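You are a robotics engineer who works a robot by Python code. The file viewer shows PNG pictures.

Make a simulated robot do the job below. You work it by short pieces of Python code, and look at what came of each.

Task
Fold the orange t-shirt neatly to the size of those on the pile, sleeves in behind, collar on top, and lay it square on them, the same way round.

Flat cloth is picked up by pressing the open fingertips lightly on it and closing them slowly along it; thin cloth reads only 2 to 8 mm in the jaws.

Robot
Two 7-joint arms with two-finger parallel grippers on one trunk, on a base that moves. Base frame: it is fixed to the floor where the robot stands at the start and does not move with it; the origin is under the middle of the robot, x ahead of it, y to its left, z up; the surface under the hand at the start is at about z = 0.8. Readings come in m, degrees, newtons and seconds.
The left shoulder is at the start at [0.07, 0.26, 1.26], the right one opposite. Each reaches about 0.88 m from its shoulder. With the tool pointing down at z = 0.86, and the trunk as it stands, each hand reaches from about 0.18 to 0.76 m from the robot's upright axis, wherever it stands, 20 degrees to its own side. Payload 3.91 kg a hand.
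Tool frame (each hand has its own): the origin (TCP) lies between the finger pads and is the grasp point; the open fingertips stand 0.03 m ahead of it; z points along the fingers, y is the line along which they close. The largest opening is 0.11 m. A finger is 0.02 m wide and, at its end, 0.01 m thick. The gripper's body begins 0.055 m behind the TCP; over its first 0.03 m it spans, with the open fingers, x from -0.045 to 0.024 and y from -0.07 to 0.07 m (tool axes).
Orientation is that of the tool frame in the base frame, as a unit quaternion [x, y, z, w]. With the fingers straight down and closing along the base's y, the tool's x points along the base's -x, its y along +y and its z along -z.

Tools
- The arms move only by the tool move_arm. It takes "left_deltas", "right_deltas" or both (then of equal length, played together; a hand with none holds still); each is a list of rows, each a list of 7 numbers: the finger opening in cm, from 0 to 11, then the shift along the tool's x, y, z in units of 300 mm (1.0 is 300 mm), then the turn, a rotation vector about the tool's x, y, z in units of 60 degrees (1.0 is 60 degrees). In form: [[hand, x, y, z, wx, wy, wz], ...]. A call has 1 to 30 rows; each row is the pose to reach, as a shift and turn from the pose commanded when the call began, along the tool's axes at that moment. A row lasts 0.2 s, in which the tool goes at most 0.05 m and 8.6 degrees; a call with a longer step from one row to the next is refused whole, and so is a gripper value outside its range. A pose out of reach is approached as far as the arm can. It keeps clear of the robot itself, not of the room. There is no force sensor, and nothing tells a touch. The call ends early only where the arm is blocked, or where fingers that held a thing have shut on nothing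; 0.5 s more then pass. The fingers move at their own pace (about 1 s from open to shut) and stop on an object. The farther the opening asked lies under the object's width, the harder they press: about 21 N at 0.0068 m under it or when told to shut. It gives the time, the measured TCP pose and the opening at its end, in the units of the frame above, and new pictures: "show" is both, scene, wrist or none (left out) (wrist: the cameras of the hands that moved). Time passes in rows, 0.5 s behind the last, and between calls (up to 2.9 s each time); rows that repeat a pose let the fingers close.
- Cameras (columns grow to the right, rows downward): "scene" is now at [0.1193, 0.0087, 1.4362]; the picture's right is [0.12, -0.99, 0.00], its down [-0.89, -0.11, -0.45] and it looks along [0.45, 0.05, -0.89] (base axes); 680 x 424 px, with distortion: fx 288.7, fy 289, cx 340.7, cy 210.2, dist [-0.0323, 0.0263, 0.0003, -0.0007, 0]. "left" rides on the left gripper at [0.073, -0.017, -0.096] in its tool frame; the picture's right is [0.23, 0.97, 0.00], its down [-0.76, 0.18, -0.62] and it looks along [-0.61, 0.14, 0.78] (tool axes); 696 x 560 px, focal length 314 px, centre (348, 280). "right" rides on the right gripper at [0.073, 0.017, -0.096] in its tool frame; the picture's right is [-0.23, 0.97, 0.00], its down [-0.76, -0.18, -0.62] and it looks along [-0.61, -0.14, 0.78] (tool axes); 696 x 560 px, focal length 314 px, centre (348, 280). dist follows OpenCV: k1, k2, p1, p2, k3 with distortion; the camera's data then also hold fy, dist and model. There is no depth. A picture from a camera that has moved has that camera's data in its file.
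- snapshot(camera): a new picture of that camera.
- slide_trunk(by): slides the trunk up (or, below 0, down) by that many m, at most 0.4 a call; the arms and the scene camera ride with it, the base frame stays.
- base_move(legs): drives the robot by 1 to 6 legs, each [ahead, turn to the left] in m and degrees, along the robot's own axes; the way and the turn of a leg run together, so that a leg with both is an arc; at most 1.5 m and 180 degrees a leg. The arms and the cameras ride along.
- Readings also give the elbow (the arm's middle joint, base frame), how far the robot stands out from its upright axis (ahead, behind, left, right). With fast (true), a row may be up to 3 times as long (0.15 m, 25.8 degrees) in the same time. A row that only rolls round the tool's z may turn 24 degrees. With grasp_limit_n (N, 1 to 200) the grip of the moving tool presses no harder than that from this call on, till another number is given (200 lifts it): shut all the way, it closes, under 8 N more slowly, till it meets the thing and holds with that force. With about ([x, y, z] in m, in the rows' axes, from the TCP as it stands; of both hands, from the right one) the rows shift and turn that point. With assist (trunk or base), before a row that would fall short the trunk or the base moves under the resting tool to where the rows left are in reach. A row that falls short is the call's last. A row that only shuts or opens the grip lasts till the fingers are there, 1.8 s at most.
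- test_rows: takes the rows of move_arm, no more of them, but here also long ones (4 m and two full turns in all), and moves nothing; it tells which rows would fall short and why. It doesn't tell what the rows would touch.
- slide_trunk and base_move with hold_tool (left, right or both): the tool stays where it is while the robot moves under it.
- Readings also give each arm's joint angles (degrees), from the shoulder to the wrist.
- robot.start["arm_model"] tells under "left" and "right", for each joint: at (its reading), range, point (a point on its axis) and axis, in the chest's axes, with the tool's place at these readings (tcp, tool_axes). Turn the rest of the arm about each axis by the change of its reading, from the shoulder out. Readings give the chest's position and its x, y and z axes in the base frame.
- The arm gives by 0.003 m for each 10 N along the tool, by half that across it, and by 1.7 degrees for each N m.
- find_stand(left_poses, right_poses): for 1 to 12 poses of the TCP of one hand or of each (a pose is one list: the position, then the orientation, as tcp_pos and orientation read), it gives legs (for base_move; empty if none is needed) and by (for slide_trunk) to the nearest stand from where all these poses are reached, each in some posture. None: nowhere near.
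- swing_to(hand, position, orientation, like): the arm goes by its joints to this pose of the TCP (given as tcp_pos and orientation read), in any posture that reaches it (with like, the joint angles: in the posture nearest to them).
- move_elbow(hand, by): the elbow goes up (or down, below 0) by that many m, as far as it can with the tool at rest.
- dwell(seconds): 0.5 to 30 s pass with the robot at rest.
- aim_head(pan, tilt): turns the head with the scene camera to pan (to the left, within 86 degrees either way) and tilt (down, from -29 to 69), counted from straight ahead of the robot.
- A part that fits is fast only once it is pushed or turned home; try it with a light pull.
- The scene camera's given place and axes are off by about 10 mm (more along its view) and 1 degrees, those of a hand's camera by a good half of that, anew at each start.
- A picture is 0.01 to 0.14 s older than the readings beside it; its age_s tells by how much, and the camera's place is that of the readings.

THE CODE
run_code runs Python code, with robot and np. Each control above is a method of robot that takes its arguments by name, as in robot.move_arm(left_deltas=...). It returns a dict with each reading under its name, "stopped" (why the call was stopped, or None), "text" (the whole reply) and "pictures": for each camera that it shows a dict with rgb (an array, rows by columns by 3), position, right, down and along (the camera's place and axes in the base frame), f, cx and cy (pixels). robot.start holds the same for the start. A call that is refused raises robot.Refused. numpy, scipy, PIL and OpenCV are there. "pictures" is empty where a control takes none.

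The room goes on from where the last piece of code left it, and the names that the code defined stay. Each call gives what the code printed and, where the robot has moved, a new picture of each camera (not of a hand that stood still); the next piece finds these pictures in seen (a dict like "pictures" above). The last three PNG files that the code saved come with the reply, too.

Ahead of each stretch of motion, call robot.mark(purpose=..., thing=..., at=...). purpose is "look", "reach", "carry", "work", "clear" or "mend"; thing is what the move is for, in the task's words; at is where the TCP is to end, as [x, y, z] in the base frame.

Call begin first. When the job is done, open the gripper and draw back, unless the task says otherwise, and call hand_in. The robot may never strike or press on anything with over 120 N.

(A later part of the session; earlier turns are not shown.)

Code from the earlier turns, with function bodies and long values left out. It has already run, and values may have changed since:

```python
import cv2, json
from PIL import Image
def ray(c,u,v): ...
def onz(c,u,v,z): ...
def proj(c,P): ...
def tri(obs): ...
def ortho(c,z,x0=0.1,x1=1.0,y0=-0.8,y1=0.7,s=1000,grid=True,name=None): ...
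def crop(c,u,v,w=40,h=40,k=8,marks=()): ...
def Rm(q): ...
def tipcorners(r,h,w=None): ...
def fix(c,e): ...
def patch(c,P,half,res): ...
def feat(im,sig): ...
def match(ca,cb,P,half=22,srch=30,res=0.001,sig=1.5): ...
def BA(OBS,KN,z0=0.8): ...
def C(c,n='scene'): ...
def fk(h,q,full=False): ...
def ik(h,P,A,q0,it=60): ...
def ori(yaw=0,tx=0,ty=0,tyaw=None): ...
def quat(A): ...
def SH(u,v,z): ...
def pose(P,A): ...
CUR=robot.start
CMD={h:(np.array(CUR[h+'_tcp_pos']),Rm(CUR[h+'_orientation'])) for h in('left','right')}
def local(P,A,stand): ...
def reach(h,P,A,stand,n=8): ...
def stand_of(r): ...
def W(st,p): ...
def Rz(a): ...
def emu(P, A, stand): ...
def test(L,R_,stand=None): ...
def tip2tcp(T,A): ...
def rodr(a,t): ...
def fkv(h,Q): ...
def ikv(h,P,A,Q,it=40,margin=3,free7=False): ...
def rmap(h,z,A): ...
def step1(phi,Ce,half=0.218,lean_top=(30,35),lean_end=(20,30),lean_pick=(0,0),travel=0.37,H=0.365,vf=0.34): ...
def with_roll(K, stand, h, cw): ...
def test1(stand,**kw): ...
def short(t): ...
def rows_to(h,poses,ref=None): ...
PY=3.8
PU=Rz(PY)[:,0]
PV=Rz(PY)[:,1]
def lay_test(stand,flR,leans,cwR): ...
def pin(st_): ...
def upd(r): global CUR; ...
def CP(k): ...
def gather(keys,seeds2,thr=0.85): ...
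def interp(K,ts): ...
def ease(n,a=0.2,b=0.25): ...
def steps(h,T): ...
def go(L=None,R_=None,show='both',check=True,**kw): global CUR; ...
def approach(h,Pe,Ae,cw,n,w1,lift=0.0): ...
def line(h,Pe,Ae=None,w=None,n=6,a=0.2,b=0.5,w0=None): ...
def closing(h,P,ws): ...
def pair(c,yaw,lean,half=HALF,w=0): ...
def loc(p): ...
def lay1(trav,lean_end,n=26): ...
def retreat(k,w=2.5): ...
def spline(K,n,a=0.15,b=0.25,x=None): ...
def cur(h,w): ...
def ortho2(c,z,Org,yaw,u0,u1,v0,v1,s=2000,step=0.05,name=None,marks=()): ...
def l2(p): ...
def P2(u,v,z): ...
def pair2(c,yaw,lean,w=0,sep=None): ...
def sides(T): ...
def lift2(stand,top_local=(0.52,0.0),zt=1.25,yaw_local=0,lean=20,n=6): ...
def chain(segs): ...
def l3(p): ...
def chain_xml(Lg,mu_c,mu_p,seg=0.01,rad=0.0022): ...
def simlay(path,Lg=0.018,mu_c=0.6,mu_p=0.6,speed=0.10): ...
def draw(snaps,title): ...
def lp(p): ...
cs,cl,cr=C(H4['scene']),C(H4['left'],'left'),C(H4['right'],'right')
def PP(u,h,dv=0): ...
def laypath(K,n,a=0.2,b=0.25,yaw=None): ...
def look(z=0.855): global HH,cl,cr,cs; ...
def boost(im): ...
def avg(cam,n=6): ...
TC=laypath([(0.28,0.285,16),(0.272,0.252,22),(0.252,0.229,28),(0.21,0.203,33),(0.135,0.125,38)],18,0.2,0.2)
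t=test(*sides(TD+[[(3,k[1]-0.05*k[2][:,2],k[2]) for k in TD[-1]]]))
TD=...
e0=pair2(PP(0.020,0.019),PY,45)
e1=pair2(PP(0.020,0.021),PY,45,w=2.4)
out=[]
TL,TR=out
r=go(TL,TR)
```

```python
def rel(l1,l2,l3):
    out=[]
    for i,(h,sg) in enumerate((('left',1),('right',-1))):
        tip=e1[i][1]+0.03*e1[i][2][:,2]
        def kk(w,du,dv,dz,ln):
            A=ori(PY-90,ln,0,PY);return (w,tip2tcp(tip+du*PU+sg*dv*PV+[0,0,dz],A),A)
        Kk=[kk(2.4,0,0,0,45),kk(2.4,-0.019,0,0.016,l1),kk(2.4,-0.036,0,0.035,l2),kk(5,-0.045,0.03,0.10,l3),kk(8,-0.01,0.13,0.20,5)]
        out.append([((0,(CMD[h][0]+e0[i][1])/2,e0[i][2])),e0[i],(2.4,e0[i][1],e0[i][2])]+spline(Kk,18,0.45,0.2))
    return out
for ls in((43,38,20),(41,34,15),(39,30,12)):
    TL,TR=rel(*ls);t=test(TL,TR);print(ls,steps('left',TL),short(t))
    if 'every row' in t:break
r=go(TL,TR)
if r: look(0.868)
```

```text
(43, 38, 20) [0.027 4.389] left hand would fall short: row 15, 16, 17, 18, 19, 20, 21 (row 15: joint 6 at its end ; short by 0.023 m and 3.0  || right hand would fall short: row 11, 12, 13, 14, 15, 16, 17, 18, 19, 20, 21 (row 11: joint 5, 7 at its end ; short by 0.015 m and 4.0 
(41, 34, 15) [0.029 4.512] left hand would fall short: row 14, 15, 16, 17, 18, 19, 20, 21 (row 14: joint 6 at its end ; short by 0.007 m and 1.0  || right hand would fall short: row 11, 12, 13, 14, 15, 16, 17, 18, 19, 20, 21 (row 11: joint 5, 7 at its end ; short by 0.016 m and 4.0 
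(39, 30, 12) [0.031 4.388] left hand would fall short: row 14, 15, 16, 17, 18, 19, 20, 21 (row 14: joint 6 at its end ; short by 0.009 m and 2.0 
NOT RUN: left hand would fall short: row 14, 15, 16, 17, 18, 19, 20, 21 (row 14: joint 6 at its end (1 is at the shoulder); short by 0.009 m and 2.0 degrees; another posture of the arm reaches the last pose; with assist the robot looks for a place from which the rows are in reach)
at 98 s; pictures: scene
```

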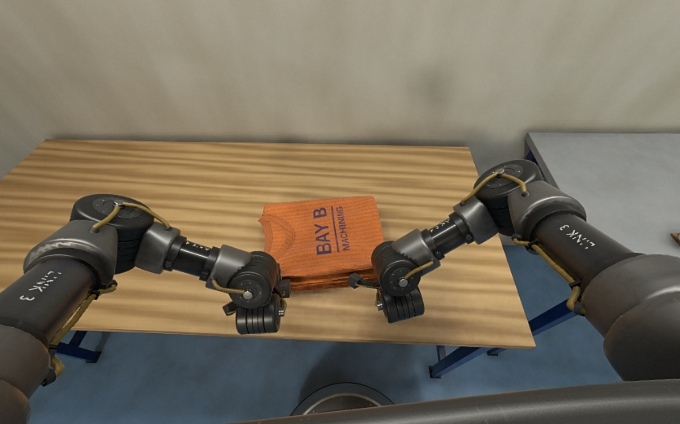

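```python
def rel(spec):
    out=[]
    for i,(h,sg) in enumerate((('left',1),('right',-1))):
        tip=e1[i][1]+0.03*e1[i][2][:,2]
        def kk(w,du,dv,dz,ln):
            A=ori(PY-90,ln,0,PY);return (w,tip2tcp(tip+du*PU+sg*dv*PV+[0,0,dz],A),A)
        Kk=[kk(2.4,0,0,0,42)]+[kk(*q) for q in spec]
        e=pair2(PP(0.020,0.019),PY,42)[i];m=pair2(PP(0.0205,0.023),PY,43.5)[i]
        out.append([m,e,(2.4,e[1],e[2])]+spline(Kk,18,0.45,0.2))
    return out
specs=[[(2.4,-0.017,0,0.017,38),(2.4,-0.032,0.003,0.036,32),(5,-0.035,0.04,0.10,15),(8,0.0,0.13,0.20,5)],
[(2.4,-0.016,0,0.018,36),(2.4,-0.030,0.004,0.037,28),(5,-0.03,0.04,0.10,12),(8,0.0,0.13,0.20,5)],
[(2.4,-0.014,0,0.018,34),(2.4,-0.026,0.005,0.038,25),(5,-0.025,0.04,0.10,10),(8,0.0,0.13,0.20,5)],
[(2.4,-0.012,0,0.02,30),(2.4,-0.02,0.005,0.04,20),(5,-0.02,0.04,0.10,8),(8,0.0,0.13,0.20,5)]]
good=None
for sp in specs:
    TL,TR=rel(sp);t=test(TL,TR)
    q=np.array(CUR['left_joint angles']);j6=[]
    ch=np.array(CUR['chest position']);Ax=np.array(CUR['chest axes']).T
    for w,P,A in TL:
        q,e=ik('left',Ax.T@(P-ch),Ax.T@A,q);j6.append(q[5])
    print(sp[1],steps('left',TL),round(min(j6)),short(t))
    if 'every row' in t and good is None: good=sp
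print(good)
```

```text
(2.4, -0.032, 0.003, 0.036, 32) [0.027 4.017] -77 every row is in reach
(2.4, -0.03, 0.004, 0.037, 28) [0.028 3.891] -77 every row is in reach
(2.4, -0.026, 0.005, 0.038, 25) [0.029 4.101] -77 every row is in reach
(2.4, -0.02, 0.005, 0.04, 20) [0.03  4.876] -77 every row is in reach
[(2.4, -0.017, 0, 0.017, 38), (2.4, -0.032, 0.003, 0.036, 32), (5, -0.035, 0.04, 0.1, 15), (8, 0.0, 0.13, 0.2, 5)]
at 98 s; pictures: scene
```

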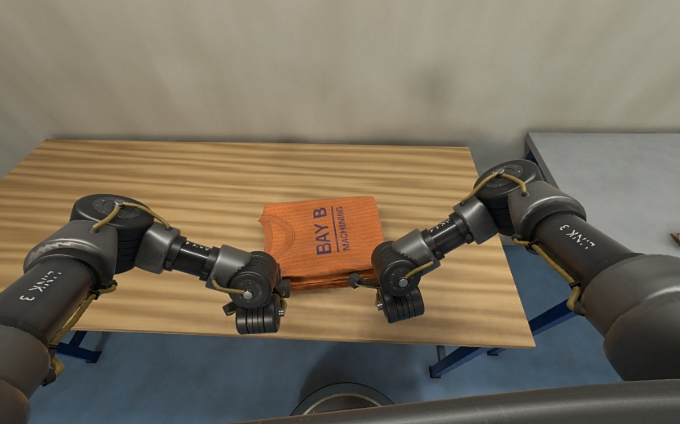

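```python
TL,TR=rel(specs[1])
robot.mark(purpose='clear',thing='the orange t-shirt',at=[float(v) for v in TL[-1][1]])
r=go(TL,TR)
if r: look(0.868)
```

```text
left tcp [0.2655, -0.2757, 1.1015] err mm [0.2 0.1 0.6] deg 0.3 w 0.0801 q [103.2, 40.4, -113.5, 120.5, -71.3, -3.8, 78.1]
right tcp [0.3009, -0.8089, 1.1012] err mm [ 0.2 -0.3  0.3] deg 0.3 w 0.0801 q [103.0, 38.6, -113.2, 120.1, -70.7, -3.6, -100.5]
t 103.3 stopped: None chest [-0.1836, -0.5781, 1.3805]
at 103 s; pictures: scene, right, left, o1.png, c1.png
```

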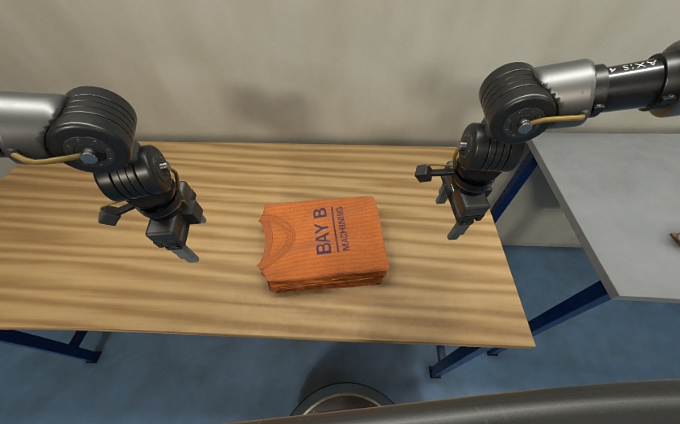

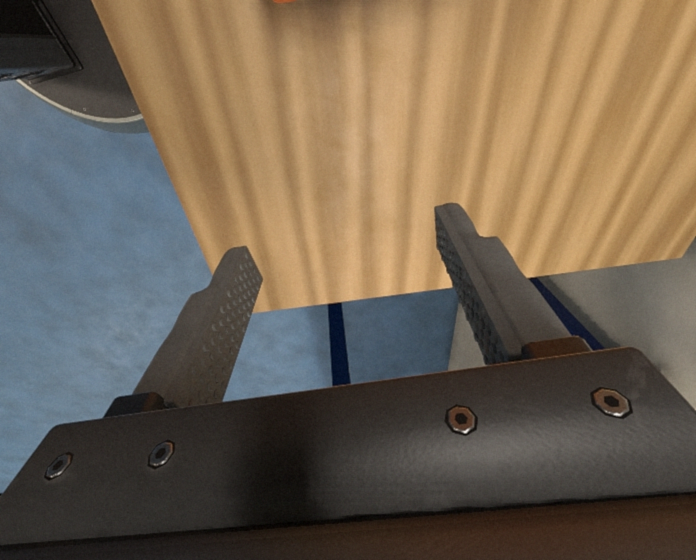

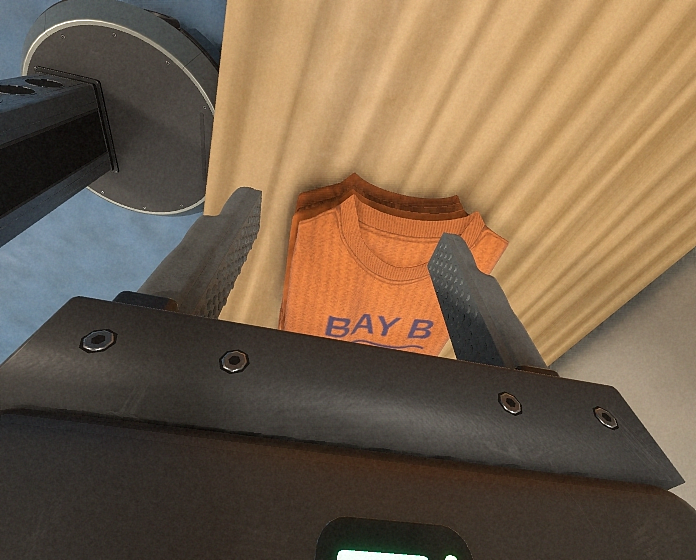

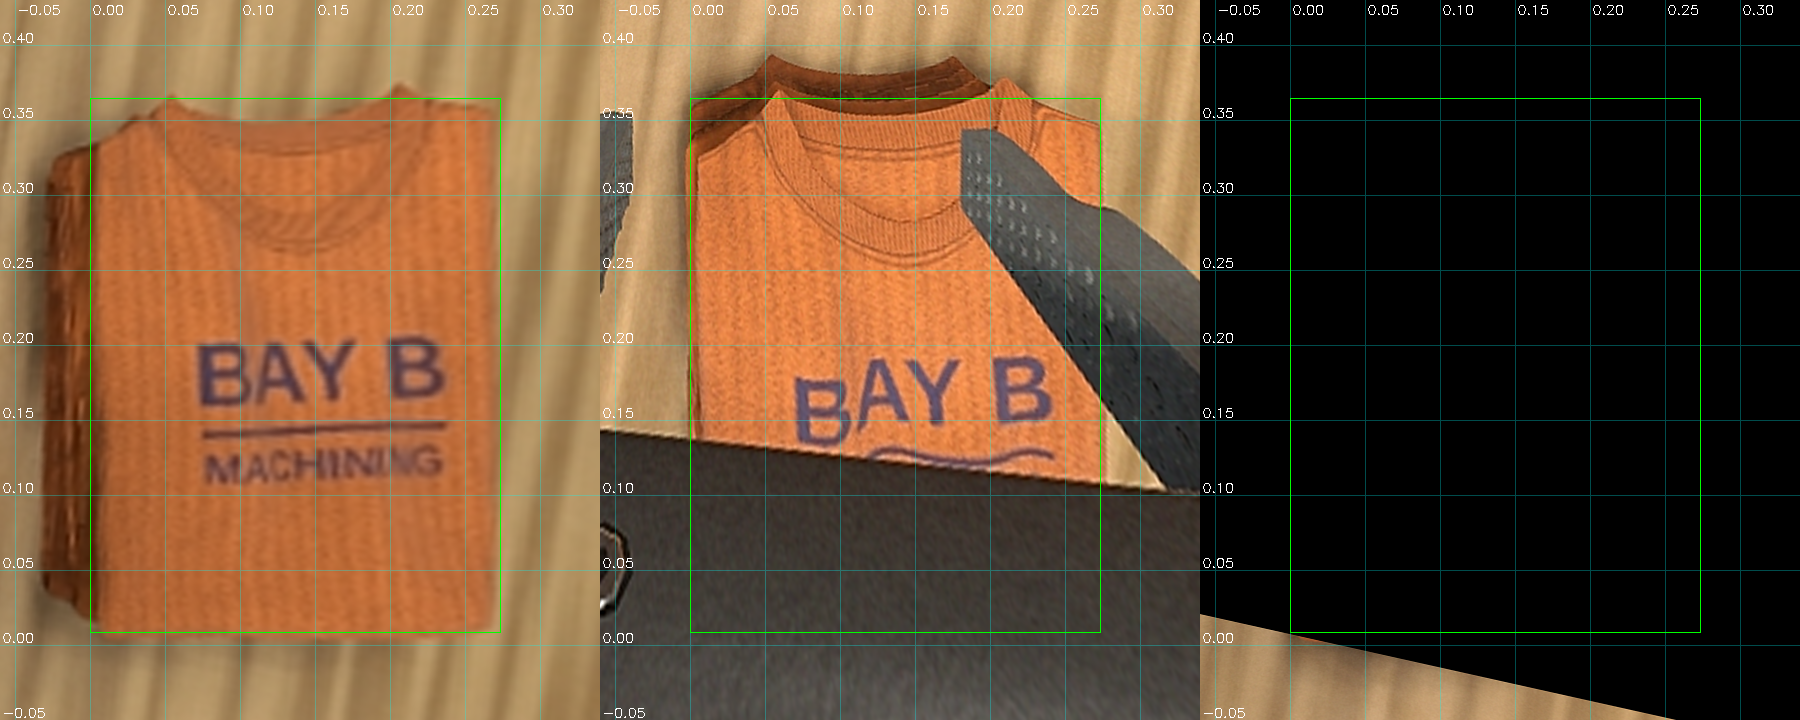

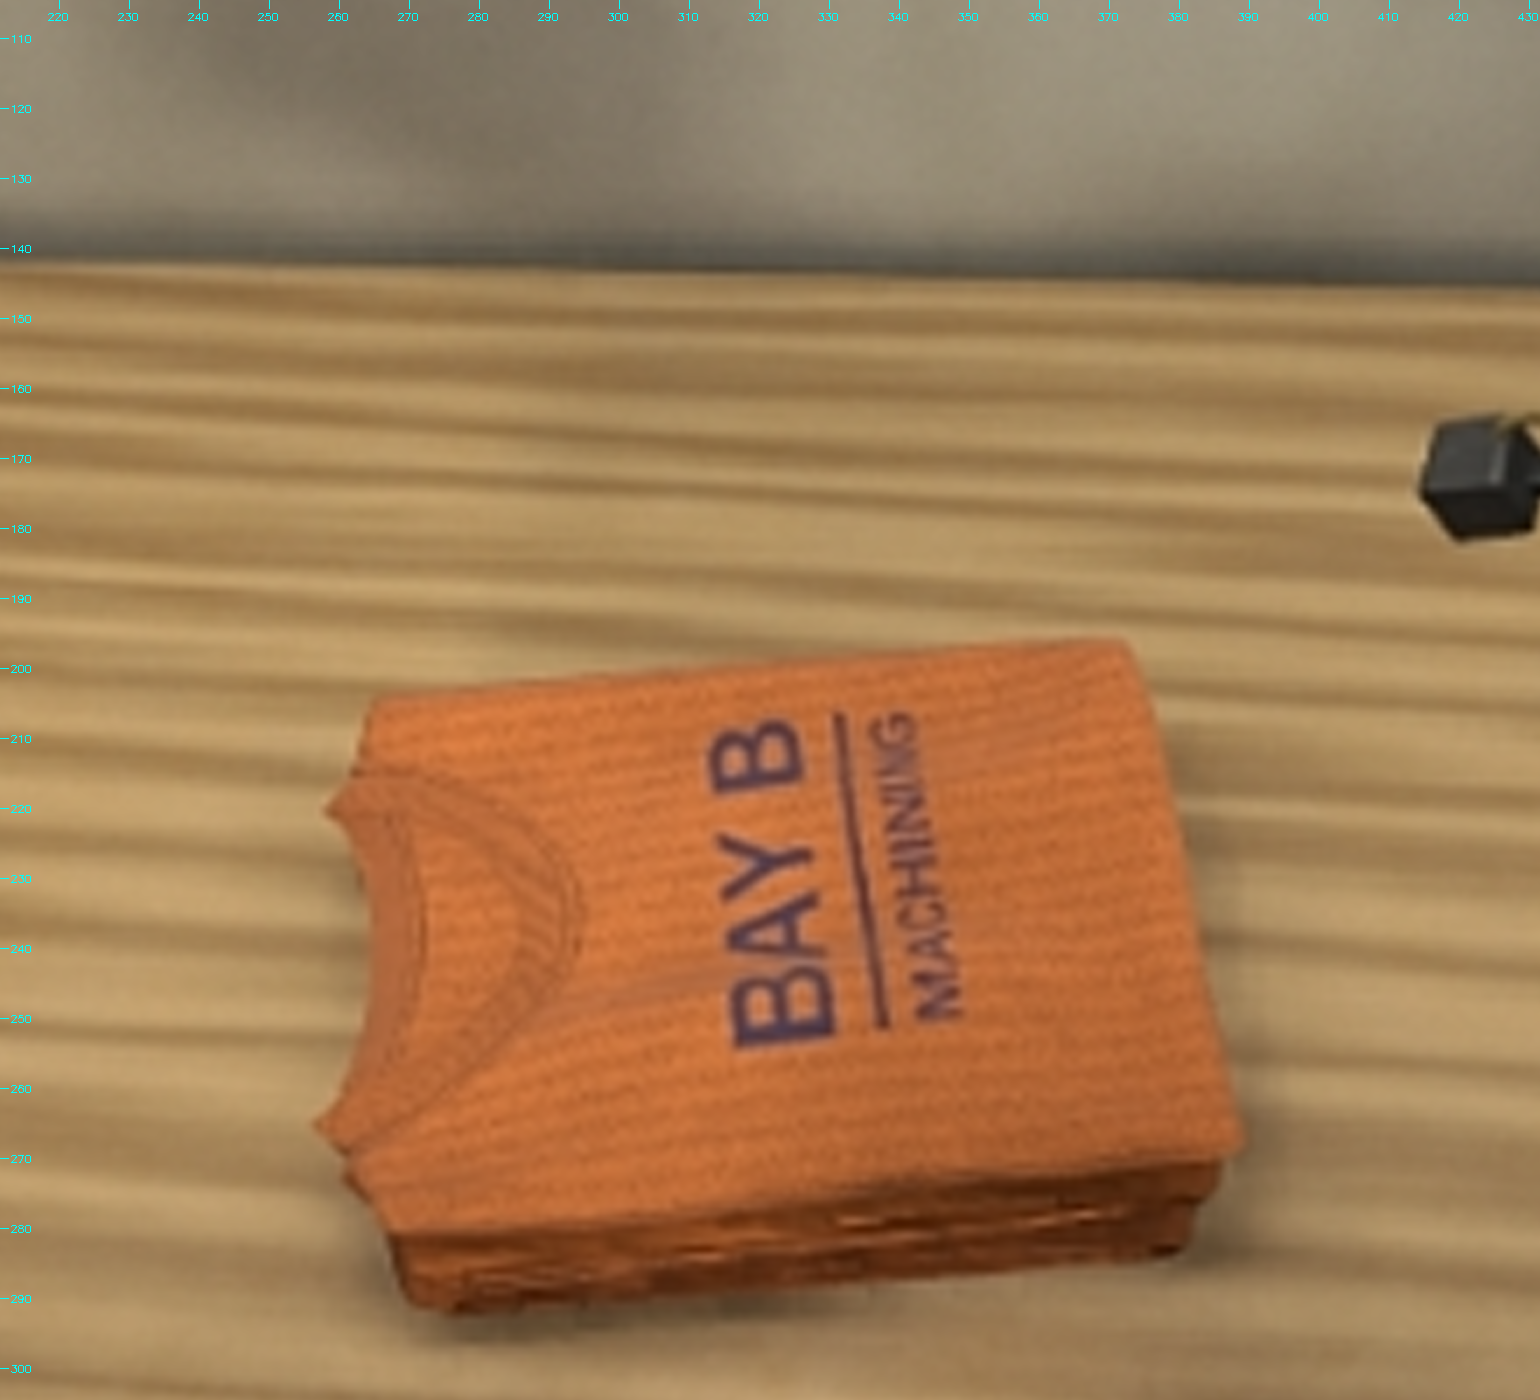

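```python
prev=HH
look(0.875)
print('change scene',np.abs(cv2.GaussianBlur(prev['scene']['rgb'][185:295,250:395].astype(np.float32),(0,0),1.5)-cv2.GaussianBlur(HH['scene']['rgb'][185:295,250:395].astype(np.float32),(0,0),1.5)).max())
Image.fromarray(crop(HH['left'],395,265,125,100,6)).save('c2.png')
for n,a,b in(('collar tip near',(256.5,265),(354,193)),('collar tip far',(257.7,220.3),(478,211)),('shoulder near',(267,280),(300,222)),('shoulder far',(264.5,204.5),(508,240)),('neck low',(294.5,235),(398,282)),('B1 top left',(316.3,254.3),(329,316)),('B1 bottom left',(330.7,252.8),(325,335)),('A top',(315,238.5),(367,315)),('Y foot',(327.5,228),(391,332)),('B2 top left',(313.3,218),(413,320)),('B2 bottom left',(326.3,216.8),(407,336))):
    p,e=tri([(cs,*a),(cl,*b)]);print(n,lp(p),e)
```

```text
change scene 1.7158508
collar tip near [0.0603 0.3684 0.8592] [0.0011, 0.0011]
collar tip far [0.2129 0.377  0.8616] [0.0016, 0.0016]
shoulder near [0.0046 0.3314 0.8785] [0.0018, 0.0018]
shoulder far [0.2585 0.3552 0.8799] [0.0016, 0.0016]
neck low [0.1457 0.2616 0.8701] [0.0044, 0.0044]
B1 top left [0.0633 0.1993 0.8882] [0.0024, 0.0024]
B1 bottom left [0.0648 0.1597 0.8881] [0.0029, 0.0029]
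A top [0.1189 0.2015 0.8803] [0.0023, 0.0023]
Y foot [0.1655 0.1633 0.8692] [0.0079, 0.0079]
B2 top left [0.1892 0.2039 0.8829] [0.0017, 0.0017]
B2 bottom left [0.1942 0.1647 0.8787] [0.0029, 0.0029]
at 103 s; pictures: o1.png, c1.png, c2.png
```

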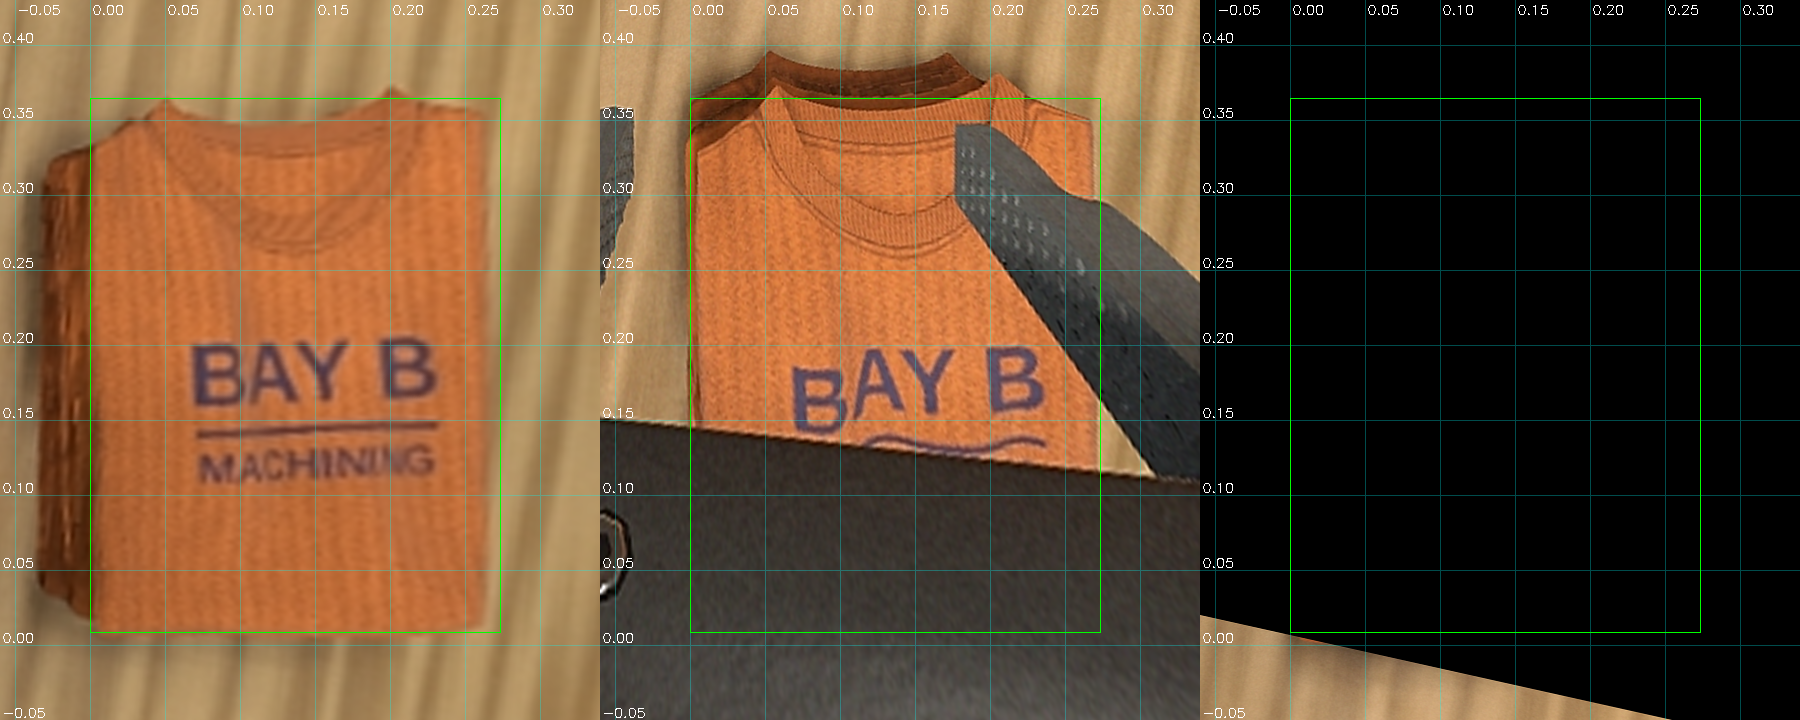

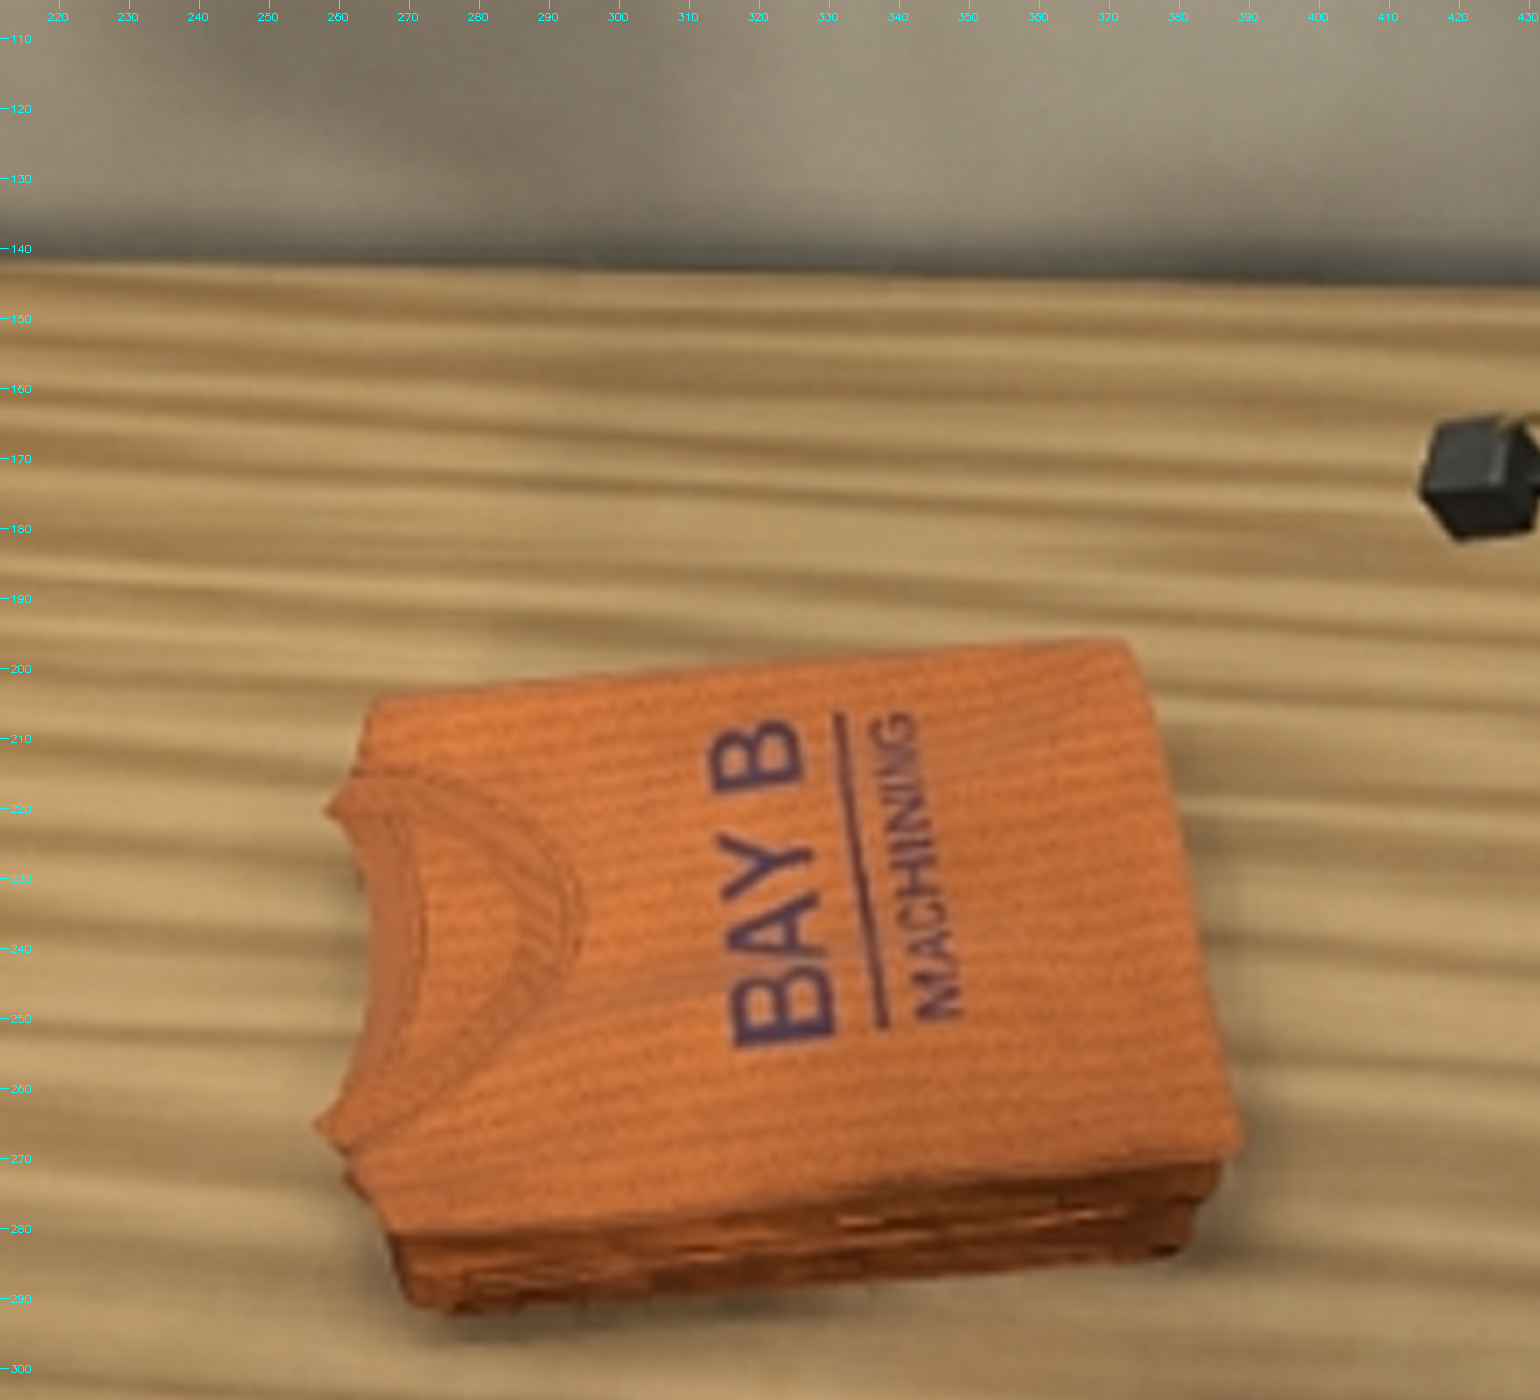

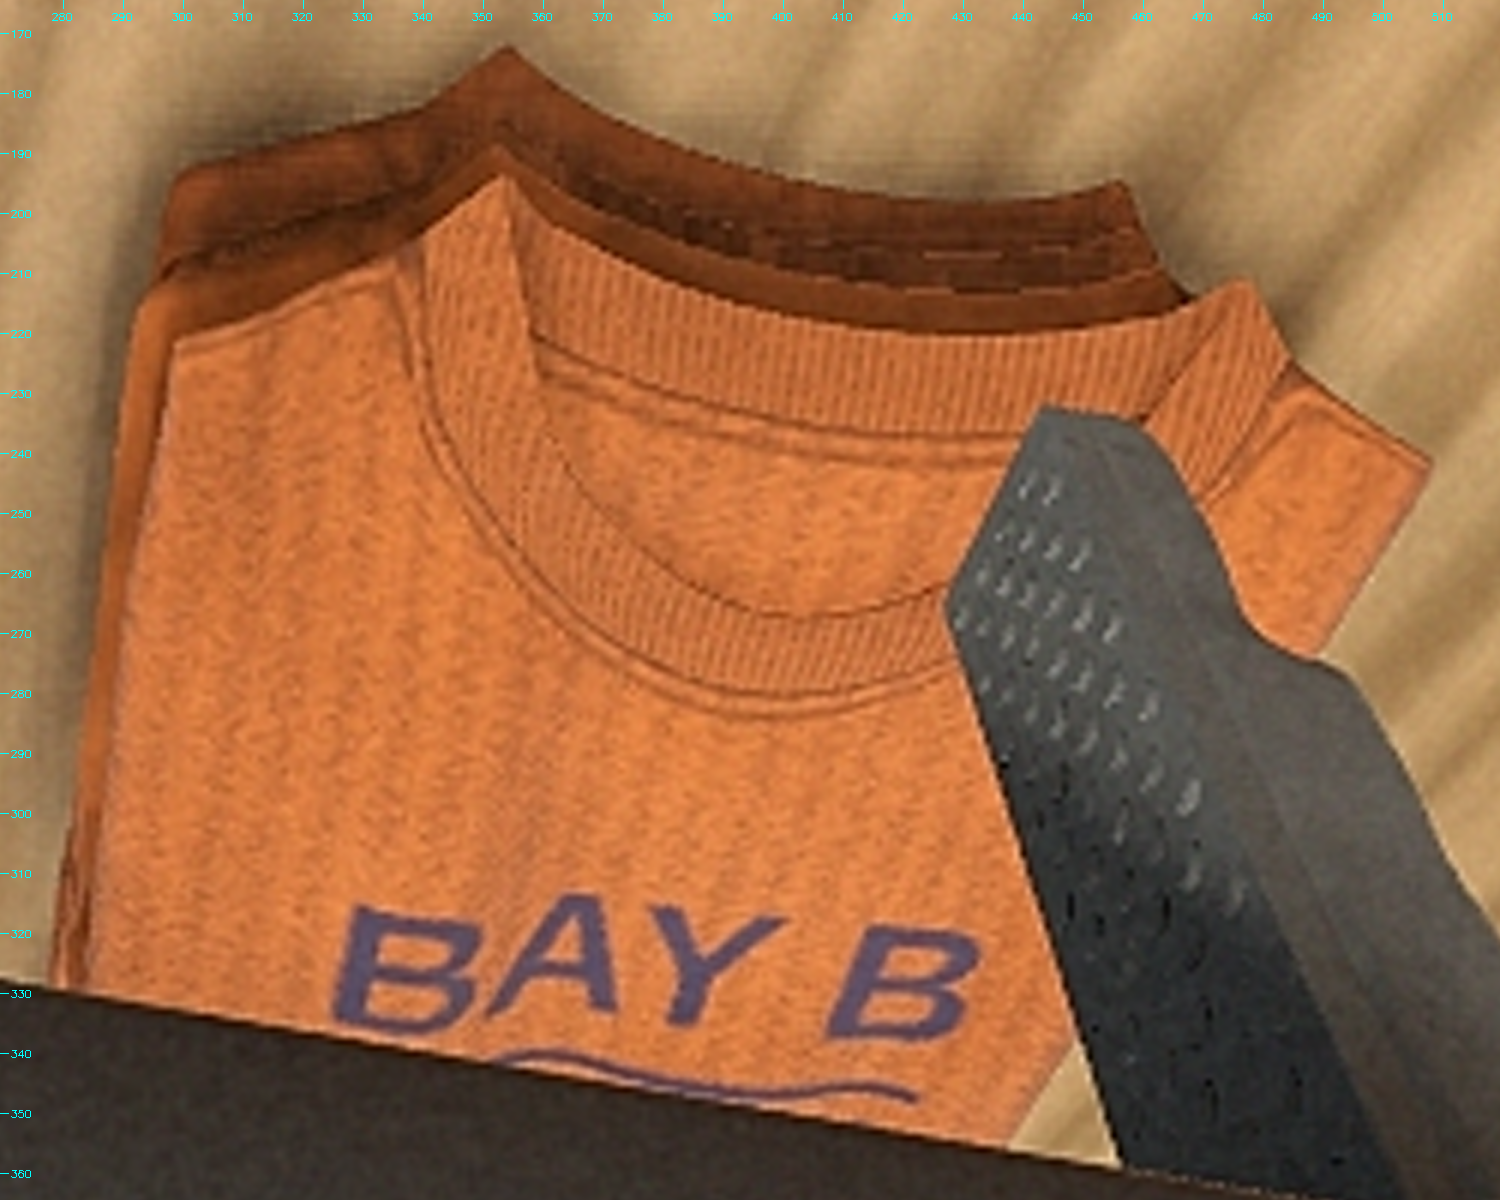

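Request:
hand_in()

```text
Handed in.
```

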